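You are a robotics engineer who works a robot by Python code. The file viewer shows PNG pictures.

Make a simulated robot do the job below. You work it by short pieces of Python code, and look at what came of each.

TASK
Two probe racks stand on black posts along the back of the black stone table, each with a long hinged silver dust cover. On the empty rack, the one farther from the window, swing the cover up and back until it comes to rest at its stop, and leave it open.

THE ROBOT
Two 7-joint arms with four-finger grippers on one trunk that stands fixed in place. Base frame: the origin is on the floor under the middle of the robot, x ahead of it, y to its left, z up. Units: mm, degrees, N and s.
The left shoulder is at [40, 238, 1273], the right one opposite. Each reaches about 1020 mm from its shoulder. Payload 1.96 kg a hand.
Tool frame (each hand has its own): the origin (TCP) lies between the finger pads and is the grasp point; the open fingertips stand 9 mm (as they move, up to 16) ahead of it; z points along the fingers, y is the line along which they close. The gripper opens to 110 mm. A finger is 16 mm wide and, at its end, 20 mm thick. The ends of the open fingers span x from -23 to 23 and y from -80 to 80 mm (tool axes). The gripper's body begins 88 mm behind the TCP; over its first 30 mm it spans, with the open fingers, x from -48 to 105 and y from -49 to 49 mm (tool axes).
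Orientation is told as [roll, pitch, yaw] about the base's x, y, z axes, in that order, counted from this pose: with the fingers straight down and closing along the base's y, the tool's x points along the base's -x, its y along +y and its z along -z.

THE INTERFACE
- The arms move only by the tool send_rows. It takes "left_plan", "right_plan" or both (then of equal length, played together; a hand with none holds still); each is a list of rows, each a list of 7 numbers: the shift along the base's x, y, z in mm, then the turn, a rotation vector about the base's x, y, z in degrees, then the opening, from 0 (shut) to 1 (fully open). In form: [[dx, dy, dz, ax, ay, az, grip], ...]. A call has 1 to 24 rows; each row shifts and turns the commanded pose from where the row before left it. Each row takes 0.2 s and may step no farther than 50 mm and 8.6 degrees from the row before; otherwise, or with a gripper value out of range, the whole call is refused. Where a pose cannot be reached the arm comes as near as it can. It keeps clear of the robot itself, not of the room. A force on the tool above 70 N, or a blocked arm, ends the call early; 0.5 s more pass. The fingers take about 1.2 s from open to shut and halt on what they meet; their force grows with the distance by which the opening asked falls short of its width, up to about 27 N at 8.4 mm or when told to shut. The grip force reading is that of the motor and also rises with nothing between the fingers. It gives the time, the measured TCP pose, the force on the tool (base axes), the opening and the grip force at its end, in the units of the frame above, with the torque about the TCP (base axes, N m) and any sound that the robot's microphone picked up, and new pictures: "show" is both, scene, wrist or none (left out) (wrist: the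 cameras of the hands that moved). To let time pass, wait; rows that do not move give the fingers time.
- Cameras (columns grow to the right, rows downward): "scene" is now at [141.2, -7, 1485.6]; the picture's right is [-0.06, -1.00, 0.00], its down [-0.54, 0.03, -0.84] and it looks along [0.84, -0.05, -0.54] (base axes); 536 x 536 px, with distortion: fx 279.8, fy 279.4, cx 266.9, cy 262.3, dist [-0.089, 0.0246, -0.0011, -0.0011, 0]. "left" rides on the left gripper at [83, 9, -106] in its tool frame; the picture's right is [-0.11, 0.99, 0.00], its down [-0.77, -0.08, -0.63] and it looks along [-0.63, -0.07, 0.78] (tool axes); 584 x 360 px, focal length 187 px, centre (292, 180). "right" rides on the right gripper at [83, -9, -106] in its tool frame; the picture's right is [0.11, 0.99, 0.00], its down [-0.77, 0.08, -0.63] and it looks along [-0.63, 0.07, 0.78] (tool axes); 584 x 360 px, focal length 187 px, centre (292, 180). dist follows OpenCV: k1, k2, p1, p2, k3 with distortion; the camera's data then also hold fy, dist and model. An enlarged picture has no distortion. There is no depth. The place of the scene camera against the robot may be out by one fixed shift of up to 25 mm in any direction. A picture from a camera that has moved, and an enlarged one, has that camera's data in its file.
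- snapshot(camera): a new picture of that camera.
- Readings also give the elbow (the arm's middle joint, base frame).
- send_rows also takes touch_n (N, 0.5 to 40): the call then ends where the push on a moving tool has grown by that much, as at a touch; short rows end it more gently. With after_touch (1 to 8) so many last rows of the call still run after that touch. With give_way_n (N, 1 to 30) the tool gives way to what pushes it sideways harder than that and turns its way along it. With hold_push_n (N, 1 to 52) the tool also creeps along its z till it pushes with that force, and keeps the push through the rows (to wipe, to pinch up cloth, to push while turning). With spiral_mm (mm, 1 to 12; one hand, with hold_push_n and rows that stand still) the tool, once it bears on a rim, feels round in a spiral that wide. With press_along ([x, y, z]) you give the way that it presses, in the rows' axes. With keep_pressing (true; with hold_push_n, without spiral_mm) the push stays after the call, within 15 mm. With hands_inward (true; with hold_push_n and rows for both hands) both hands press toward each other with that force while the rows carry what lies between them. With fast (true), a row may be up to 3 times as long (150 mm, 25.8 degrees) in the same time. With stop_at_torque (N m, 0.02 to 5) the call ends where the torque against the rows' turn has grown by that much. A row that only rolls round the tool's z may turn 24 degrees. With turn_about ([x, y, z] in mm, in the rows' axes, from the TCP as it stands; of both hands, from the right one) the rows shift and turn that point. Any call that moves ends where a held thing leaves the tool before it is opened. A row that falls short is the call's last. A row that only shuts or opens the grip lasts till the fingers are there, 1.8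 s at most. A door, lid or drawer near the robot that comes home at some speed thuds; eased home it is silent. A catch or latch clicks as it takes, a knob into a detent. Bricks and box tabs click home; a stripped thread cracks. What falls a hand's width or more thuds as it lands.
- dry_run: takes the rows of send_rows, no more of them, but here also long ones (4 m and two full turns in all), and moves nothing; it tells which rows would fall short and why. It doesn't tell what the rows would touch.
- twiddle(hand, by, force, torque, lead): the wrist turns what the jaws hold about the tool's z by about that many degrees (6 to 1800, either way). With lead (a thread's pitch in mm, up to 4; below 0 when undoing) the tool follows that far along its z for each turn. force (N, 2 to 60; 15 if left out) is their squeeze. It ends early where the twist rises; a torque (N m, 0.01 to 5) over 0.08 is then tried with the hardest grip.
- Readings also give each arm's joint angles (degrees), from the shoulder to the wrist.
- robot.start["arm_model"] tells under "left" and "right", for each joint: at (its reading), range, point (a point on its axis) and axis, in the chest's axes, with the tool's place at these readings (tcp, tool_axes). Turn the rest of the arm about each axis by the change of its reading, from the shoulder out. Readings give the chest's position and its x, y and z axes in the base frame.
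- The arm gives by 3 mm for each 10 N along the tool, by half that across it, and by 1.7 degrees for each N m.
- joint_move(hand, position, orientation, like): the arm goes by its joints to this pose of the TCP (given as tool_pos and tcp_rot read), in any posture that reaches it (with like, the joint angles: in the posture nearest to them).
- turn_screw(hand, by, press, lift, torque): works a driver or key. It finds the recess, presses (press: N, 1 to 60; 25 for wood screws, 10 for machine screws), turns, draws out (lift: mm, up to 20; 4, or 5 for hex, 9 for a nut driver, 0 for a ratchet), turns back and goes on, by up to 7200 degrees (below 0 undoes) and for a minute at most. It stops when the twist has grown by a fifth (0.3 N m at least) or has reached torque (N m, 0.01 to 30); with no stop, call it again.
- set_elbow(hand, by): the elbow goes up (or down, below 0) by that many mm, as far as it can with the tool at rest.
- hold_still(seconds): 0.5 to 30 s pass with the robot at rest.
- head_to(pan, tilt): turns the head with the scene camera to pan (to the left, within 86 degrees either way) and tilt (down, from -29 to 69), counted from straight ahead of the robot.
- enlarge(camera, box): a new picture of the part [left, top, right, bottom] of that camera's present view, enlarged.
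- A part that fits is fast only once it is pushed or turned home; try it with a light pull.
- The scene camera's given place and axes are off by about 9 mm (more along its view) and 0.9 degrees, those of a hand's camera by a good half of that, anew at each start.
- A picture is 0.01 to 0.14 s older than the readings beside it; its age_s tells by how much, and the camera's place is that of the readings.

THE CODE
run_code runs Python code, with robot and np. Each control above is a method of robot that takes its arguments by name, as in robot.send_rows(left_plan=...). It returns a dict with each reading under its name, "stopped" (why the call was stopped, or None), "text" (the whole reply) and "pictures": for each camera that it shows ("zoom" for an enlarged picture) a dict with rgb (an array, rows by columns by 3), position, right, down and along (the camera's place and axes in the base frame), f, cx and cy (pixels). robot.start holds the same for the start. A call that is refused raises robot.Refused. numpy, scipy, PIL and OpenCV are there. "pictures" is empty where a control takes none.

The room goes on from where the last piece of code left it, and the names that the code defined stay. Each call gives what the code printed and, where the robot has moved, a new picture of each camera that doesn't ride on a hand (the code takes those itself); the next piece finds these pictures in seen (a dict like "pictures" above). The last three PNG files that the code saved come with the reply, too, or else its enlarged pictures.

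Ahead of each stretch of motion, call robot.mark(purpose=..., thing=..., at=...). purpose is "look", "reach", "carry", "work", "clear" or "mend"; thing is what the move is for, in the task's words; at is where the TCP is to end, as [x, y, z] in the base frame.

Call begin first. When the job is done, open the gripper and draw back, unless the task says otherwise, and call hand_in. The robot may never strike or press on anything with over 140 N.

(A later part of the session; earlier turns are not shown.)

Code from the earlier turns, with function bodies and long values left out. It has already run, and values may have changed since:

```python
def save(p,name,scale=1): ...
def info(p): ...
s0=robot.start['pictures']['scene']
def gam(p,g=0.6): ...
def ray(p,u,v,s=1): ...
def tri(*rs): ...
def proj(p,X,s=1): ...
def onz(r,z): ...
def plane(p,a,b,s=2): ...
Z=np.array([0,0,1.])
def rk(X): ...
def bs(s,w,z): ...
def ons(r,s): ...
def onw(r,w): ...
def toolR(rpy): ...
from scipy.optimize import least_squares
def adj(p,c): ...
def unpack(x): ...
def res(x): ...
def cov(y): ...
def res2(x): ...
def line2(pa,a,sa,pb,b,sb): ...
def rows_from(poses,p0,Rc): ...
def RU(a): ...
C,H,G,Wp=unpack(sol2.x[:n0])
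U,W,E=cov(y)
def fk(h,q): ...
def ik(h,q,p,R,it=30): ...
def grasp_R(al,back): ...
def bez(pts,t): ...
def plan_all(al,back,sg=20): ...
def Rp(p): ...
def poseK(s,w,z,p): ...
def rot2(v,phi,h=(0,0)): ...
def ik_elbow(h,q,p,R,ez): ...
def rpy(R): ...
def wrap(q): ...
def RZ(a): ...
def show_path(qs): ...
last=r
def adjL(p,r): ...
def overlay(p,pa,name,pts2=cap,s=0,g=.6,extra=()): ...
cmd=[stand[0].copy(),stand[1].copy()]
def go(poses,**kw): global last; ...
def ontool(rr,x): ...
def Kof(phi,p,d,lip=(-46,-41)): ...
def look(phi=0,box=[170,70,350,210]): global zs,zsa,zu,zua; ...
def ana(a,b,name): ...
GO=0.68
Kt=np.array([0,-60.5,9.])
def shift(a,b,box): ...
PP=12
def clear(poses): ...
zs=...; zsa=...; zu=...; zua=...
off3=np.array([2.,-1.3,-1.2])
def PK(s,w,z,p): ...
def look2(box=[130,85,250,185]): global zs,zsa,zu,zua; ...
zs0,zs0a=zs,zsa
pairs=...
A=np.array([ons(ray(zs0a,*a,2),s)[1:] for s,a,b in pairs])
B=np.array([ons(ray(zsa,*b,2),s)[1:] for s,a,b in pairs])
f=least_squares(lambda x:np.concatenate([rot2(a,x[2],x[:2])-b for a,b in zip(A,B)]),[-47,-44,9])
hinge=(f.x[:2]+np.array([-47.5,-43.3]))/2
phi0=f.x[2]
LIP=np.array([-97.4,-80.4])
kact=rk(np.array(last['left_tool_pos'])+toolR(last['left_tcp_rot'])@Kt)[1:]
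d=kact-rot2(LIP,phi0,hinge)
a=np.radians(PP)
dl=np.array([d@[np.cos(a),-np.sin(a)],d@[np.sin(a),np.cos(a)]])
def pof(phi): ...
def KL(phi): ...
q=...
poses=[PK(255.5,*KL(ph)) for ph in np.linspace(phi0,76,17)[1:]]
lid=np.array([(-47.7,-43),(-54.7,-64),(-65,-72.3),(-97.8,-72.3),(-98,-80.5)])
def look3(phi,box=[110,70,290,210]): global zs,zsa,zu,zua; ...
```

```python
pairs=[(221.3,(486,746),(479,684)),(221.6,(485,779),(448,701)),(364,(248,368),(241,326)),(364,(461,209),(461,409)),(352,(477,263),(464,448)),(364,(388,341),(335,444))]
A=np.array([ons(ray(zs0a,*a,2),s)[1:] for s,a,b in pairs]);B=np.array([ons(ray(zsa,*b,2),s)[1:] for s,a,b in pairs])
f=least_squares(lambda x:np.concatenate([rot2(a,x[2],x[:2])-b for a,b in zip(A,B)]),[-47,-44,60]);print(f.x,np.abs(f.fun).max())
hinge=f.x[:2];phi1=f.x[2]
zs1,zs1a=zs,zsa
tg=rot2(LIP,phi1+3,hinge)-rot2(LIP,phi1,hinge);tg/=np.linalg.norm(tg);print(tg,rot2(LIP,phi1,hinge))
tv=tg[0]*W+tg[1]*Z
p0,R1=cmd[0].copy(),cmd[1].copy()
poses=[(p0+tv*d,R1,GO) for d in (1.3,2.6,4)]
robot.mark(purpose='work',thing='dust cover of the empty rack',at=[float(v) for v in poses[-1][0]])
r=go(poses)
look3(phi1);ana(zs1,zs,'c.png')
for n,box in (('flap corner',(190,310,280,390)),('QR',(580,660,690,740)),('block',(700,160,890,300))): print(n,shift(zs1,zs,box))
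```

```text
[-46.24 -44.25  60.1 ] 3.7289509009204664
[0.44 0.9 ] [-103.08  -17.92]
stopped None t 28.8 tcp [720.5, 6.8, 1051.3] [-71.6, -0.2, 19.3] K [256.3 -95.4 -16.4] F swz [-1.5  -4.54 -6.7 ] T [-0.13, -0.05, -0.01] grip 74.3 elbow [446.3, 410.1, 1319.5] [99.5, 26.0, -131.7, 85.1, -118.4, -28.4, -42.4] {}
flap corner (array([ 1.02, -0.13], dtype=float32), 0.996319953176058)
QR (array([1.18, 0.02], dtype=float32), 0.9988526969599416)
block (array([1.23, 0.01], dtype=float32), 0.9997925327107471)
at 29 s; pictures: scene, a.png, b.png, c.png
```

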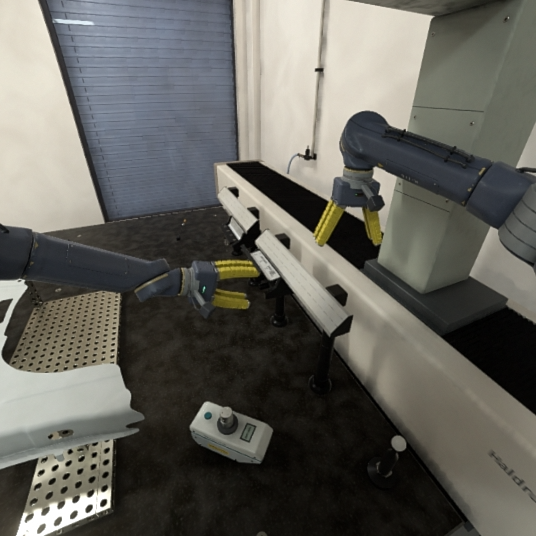

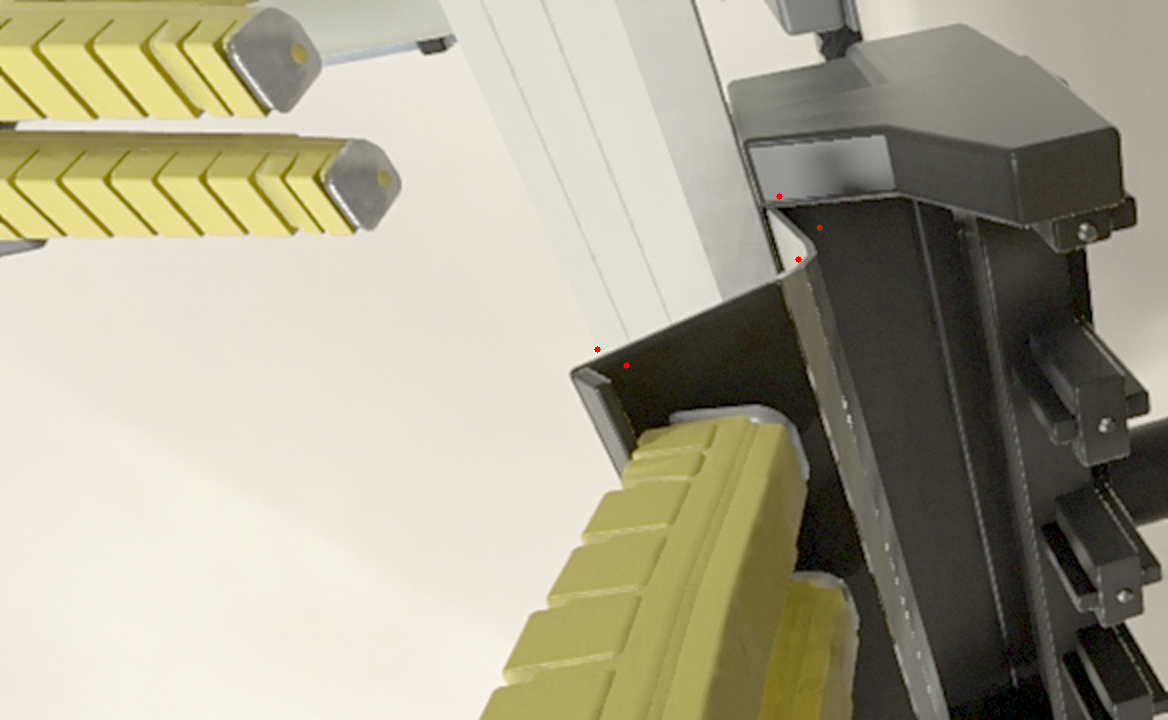

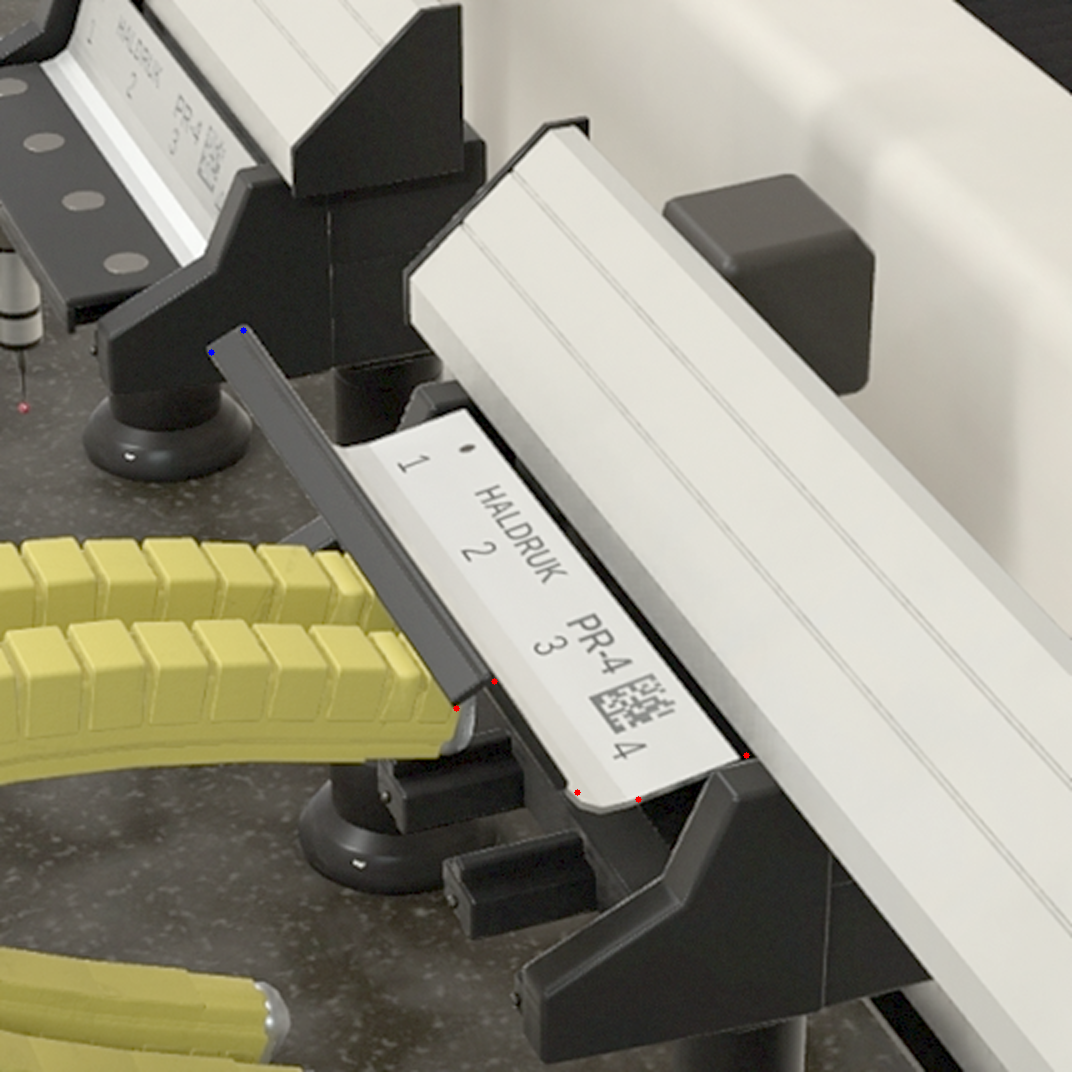

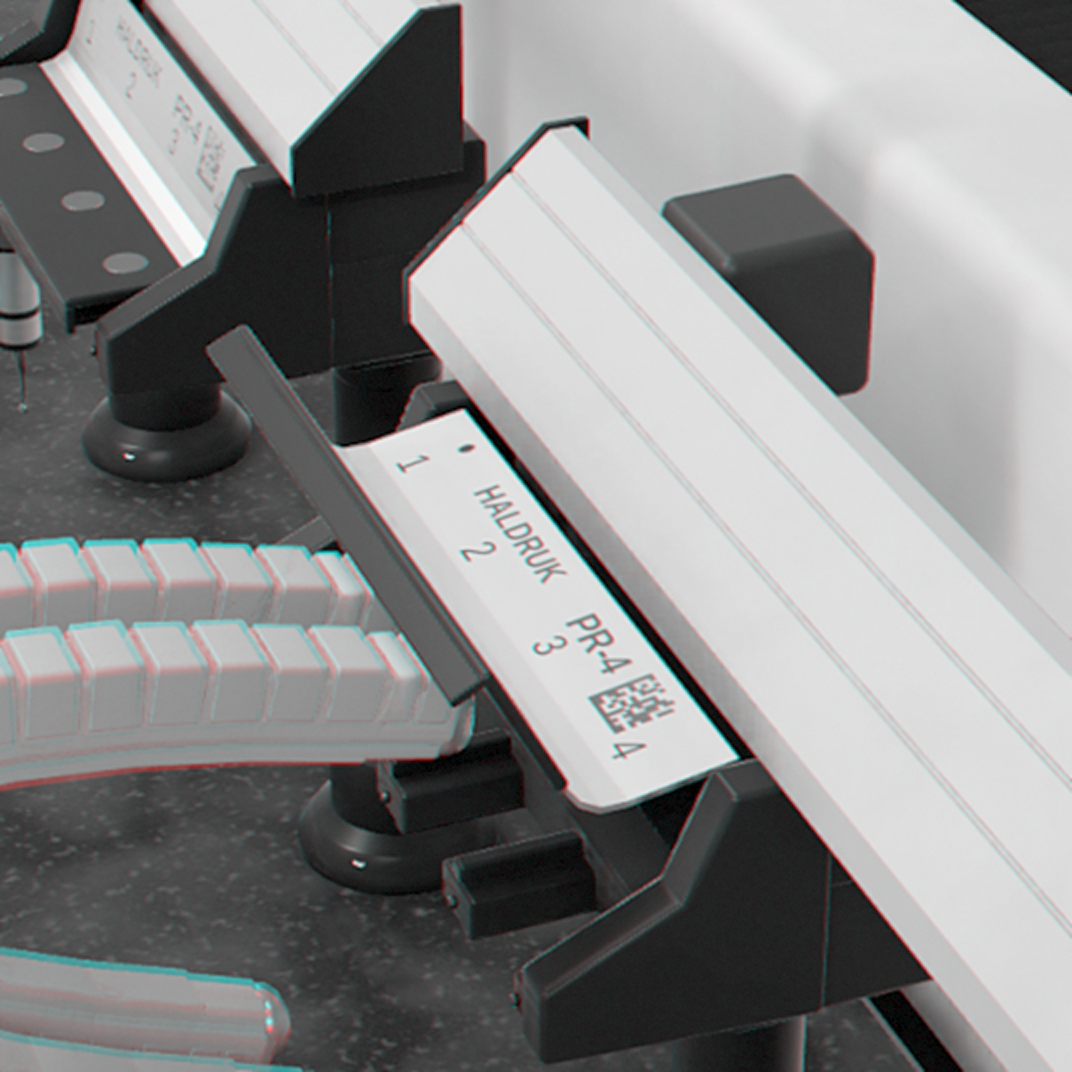

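```python
poses=[(p0+tv*d,R1,GO) for d in (2,-1,-4,-6.5)]
robot.mark(purpose='clear',thing='dust cover of the empty rack',at=[float(v) for v in poses[-1][0]])
r=go(poses)
look3(phi1);ana(zs1,zs,'c.png')
for n,box in (('flap corner',(190,310,280,390)),('QR',(580,660,690,740)),('block',(700,160,890,300))):
    try: print(n,shift(zs1,zs,box))
    except Exception as e: print(n,'no match')
```

```text
stopped None t 30.0 tcp [720.2, 7.8, 1044.7] [-71.3, 0.0, 19.1] K [256.4 -96.2 -23.2] F swz [ 0.73 -0.28 -0.2 ] T [0.04, -0.01, -0.02] grip 76.0 elbow [442.0, 411.5, 1315.7] [99.1, 26.1, -132.0, 84.8, -118.5, -29.0, -42.0] {}
flap corner (array([-0.14,  1.47], dtype=float32), 0.9905017885652841)
QR (array([0.71, 0.3 ], dtype=float32), 0.9972461140012547)
block (array([0.68, 0.04], dtype=float32), 0.9997905921556806)
at 30 s; pictures: scene, a.png, b.png, c.png
```

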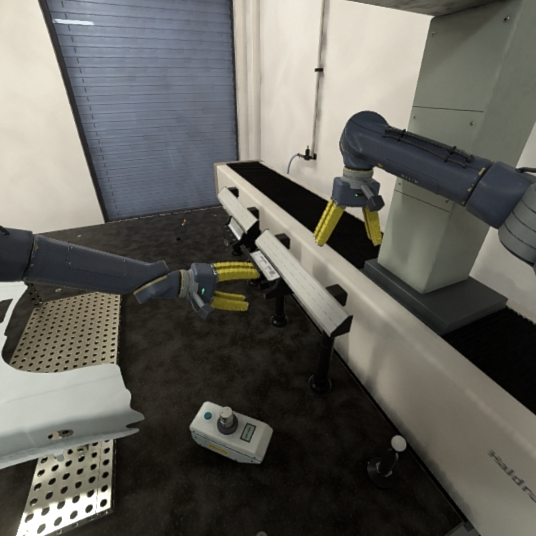

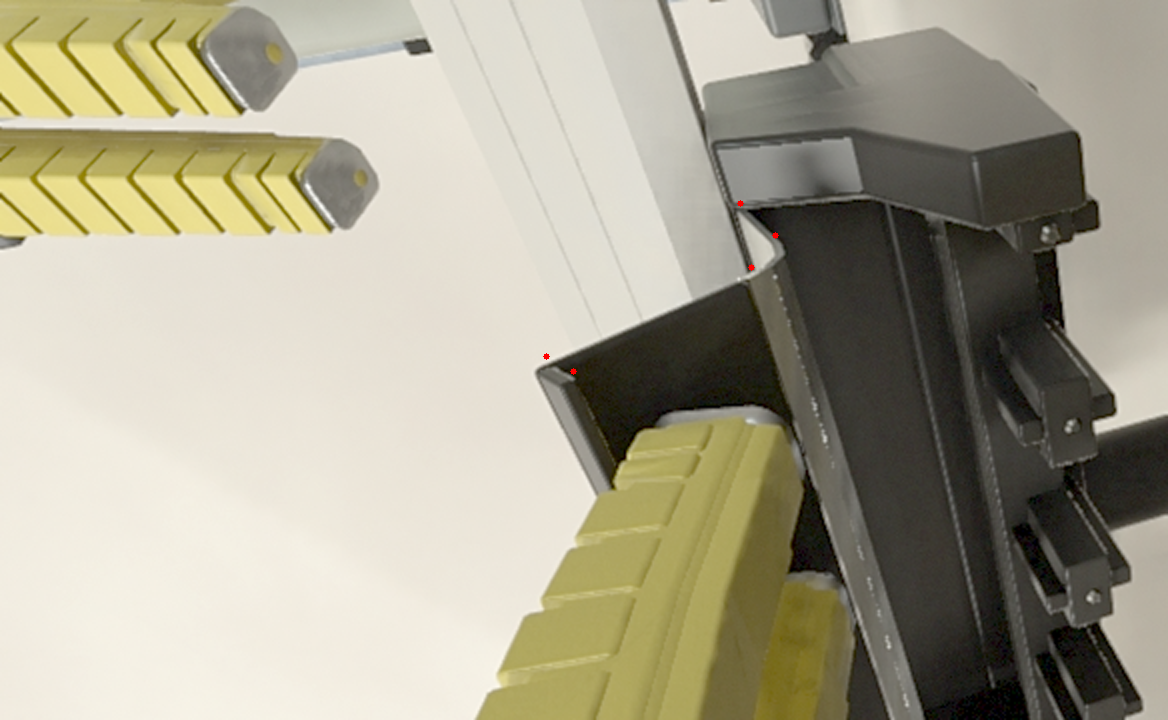

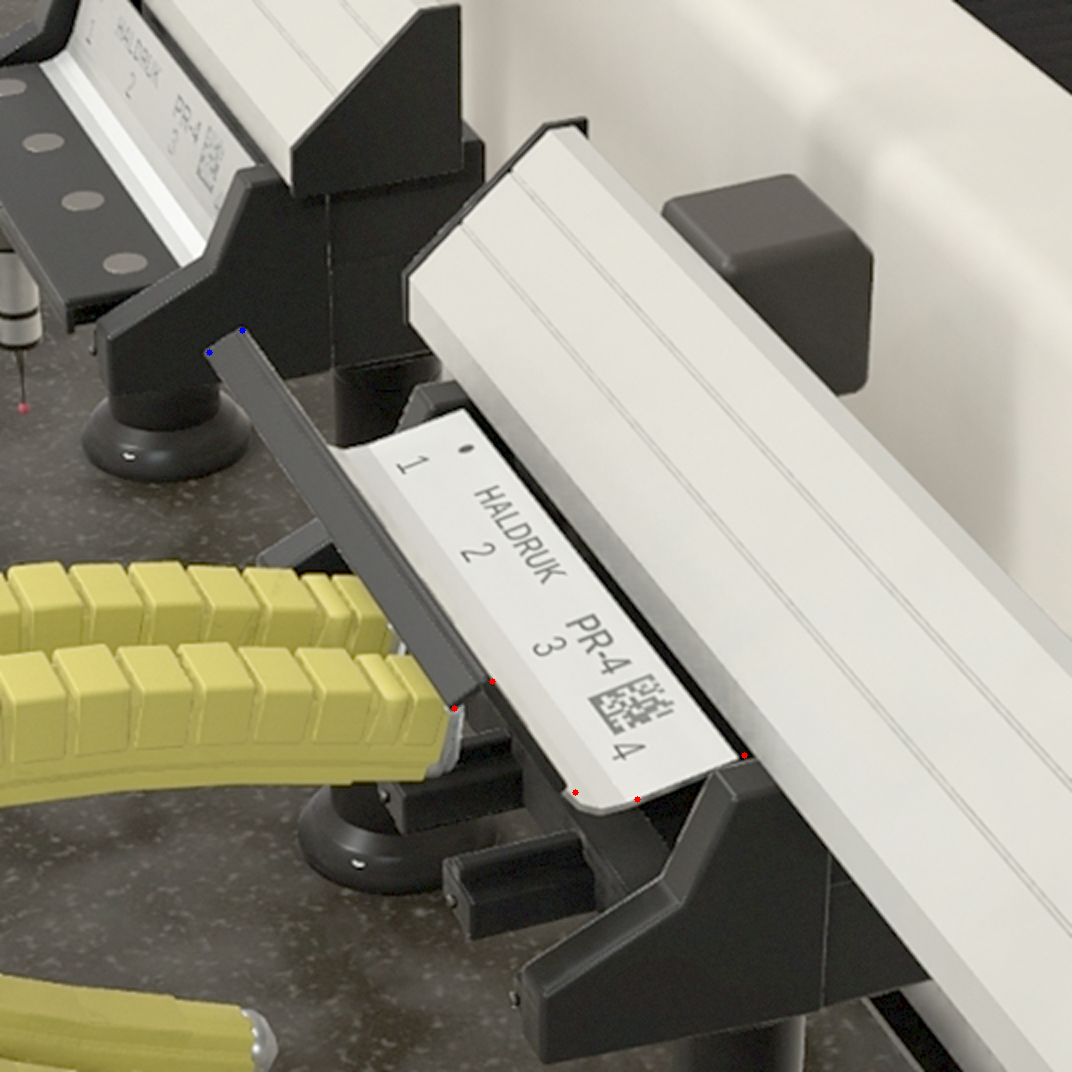

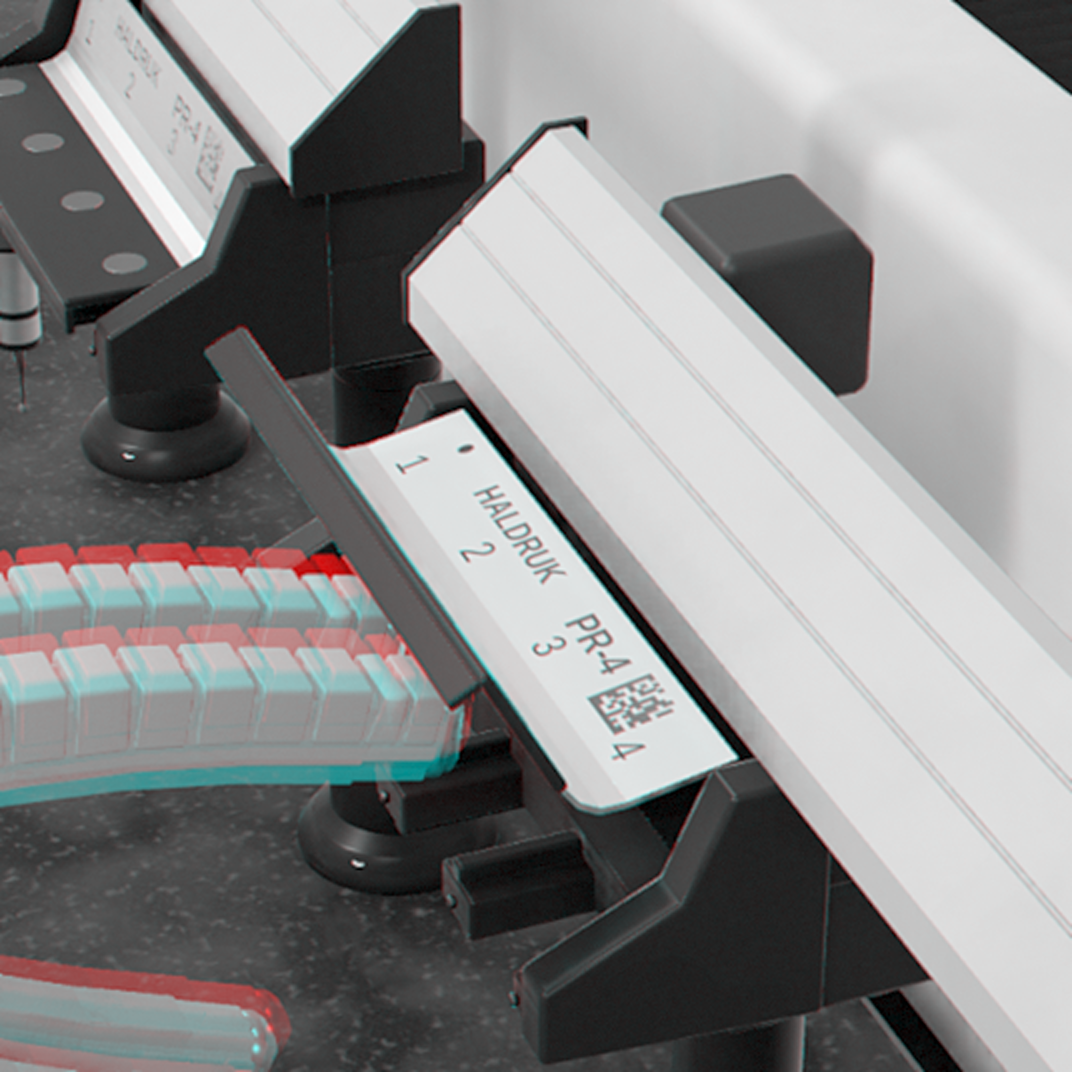

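```python
def sag():
    z=robot.enlarge(camera='scene',box=[225,220,305,300])['pictures']['zoom']
    s=shift(zs1,z,(190,310,280,390))[0]-shift(zs1,z,(700,160,890,300))[0]
    v=proj(zs1a,bs(364,*rot2(lid[3],phi1+1,hinge)))-proj(zs1a,bs(364,*rot2(lid[3],phi1,hinge)))
    return round(float(s@v/(v@v)),2)
print(sag())
r=robot.hold_still(seconds=2);print(r['t'],r['left_force'],sag())
```

```text
-0.69
32.0 [1.3, 0.5, 0.2] -0.7
at 32 s; pictures: scene, 092_zoom.png, 094_zoom.png
```

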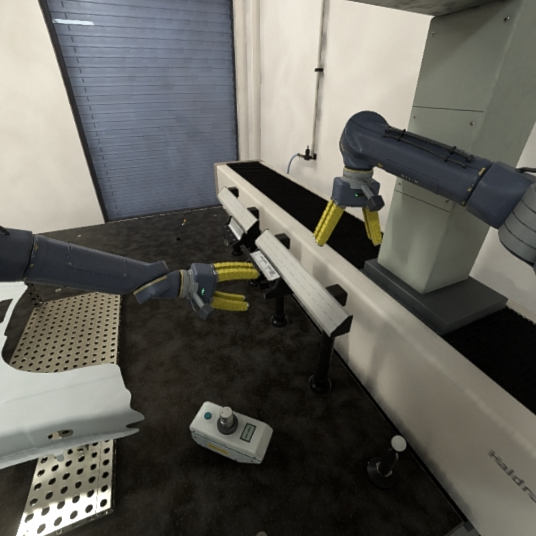

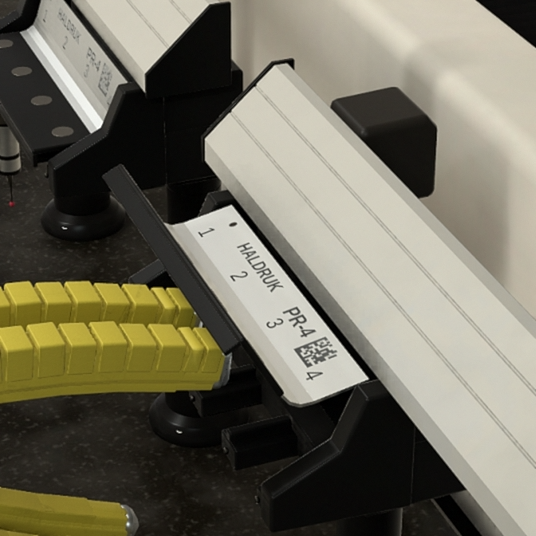

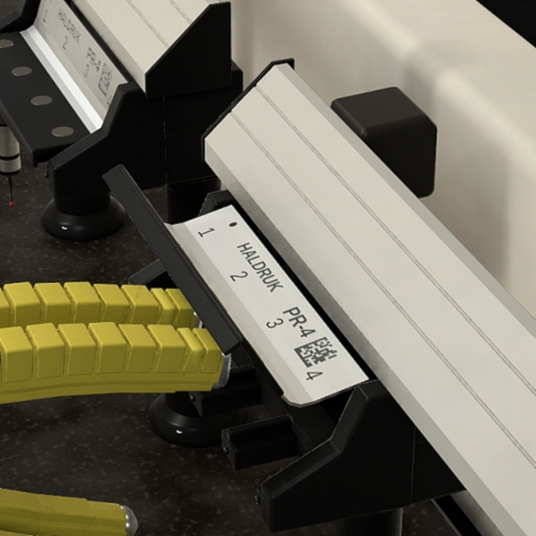

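```python
p0=cmd[0].copy()
ctrl=[p0,p0-50*W-2*Z,p0-110*W+45*Z]
ts=np.linspace(0,1,11)[1:];es=ts*ts*(3-2*ts)
poses=[(bez(ctrl,e),R1,GO+(1-GO)*float(np.clip((e-.25)/.6,0,1))) for e in es]
cl,el=clear(poses);d=robot.dry_run(left_plan=rows_from(poses,*cmd))['text'];print(cl,el,d)
assert cl.min()>100 and d.startswith('every')
robot.mark(purpose='clear',thing='dust cover of the empty rack',at=[float(v) for v in poses[-1][0]])
r=go(poses);print(sag())
zz=robot.enlarge(camera='scene',box=[200,170,400,410])['pictures']['zoom'];save(gam(zz,.6),'a.png',2)
sn_=robot.snapshot(camera='scene')['pictures']['scene'];ana(s0,sn_,'b.png')
```

```text
[188. 185. 181. 178. 177. 179. 184. 191. 197. 199.] [ 393.  491. 1361.] every row is in reach
stopped None t 34.5 tcp [683.2, 113.6, 1090.5] [-71.3, 0.0, 19.1] K [ 255.9 -208.3   22.6] F swz [ 0.   0.  -0.6] T [0.02, 0.0, -0.02] grip 109.5 elbow [387.2, 499.2, 1351.1] [106.3, 39.3, -134.9, 94.1, -130.4, -31.7, -32.5] {}
-0.71
at 34 s; pictures: scene, a.png, b.png
```

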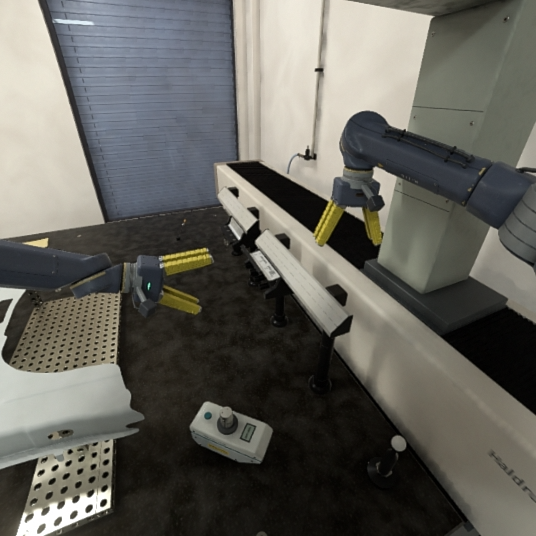

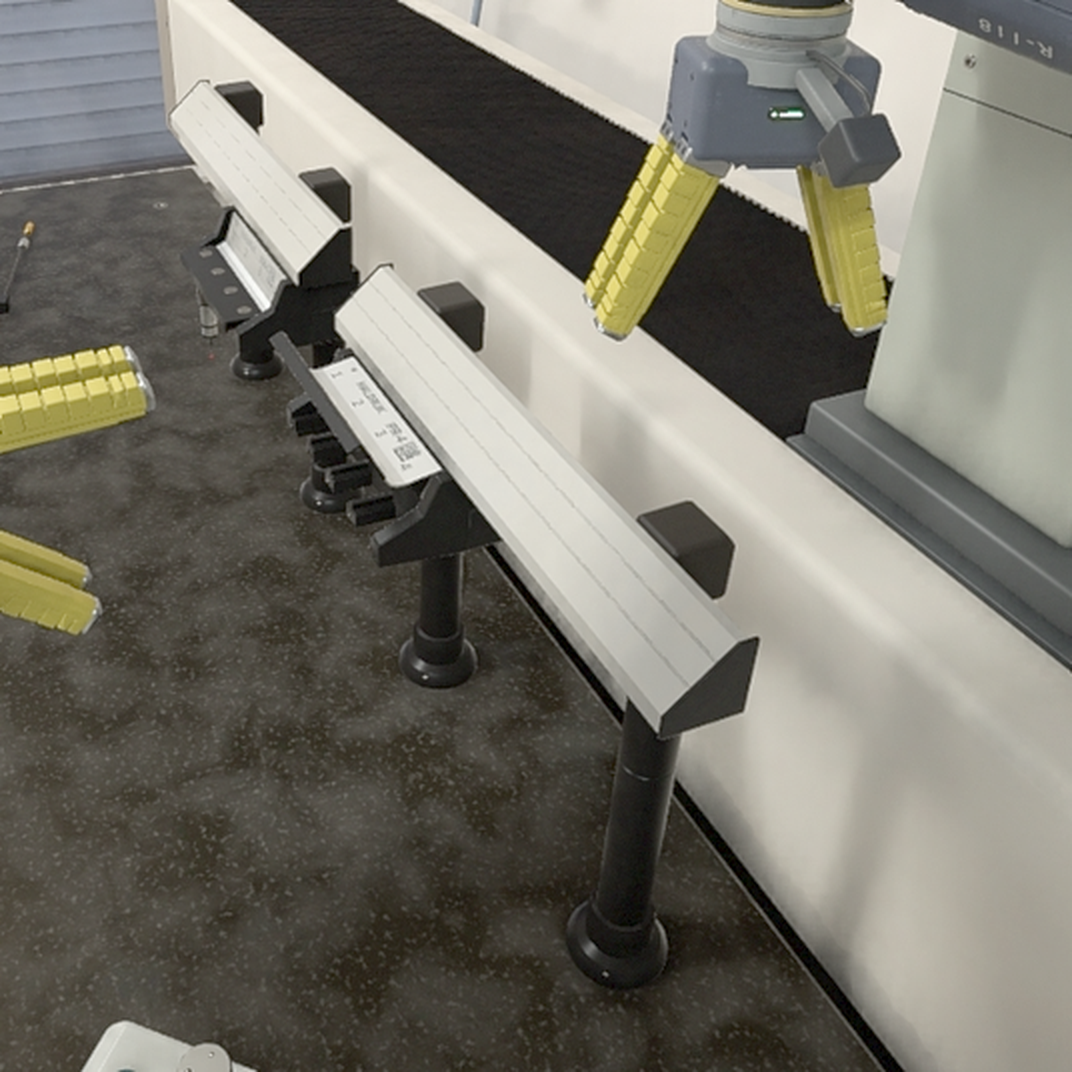

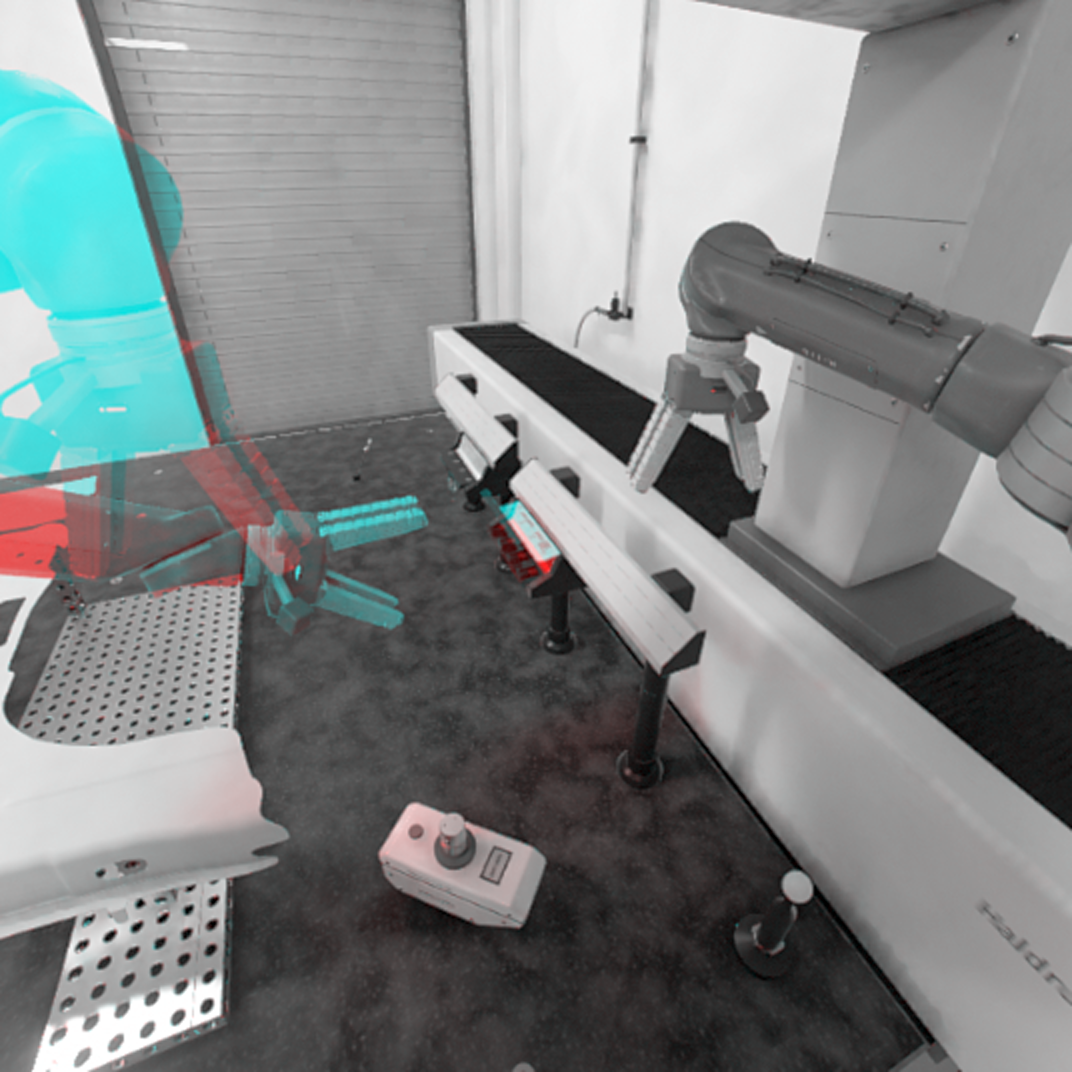

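Request:
hand_in()

```text
Handed in.
```

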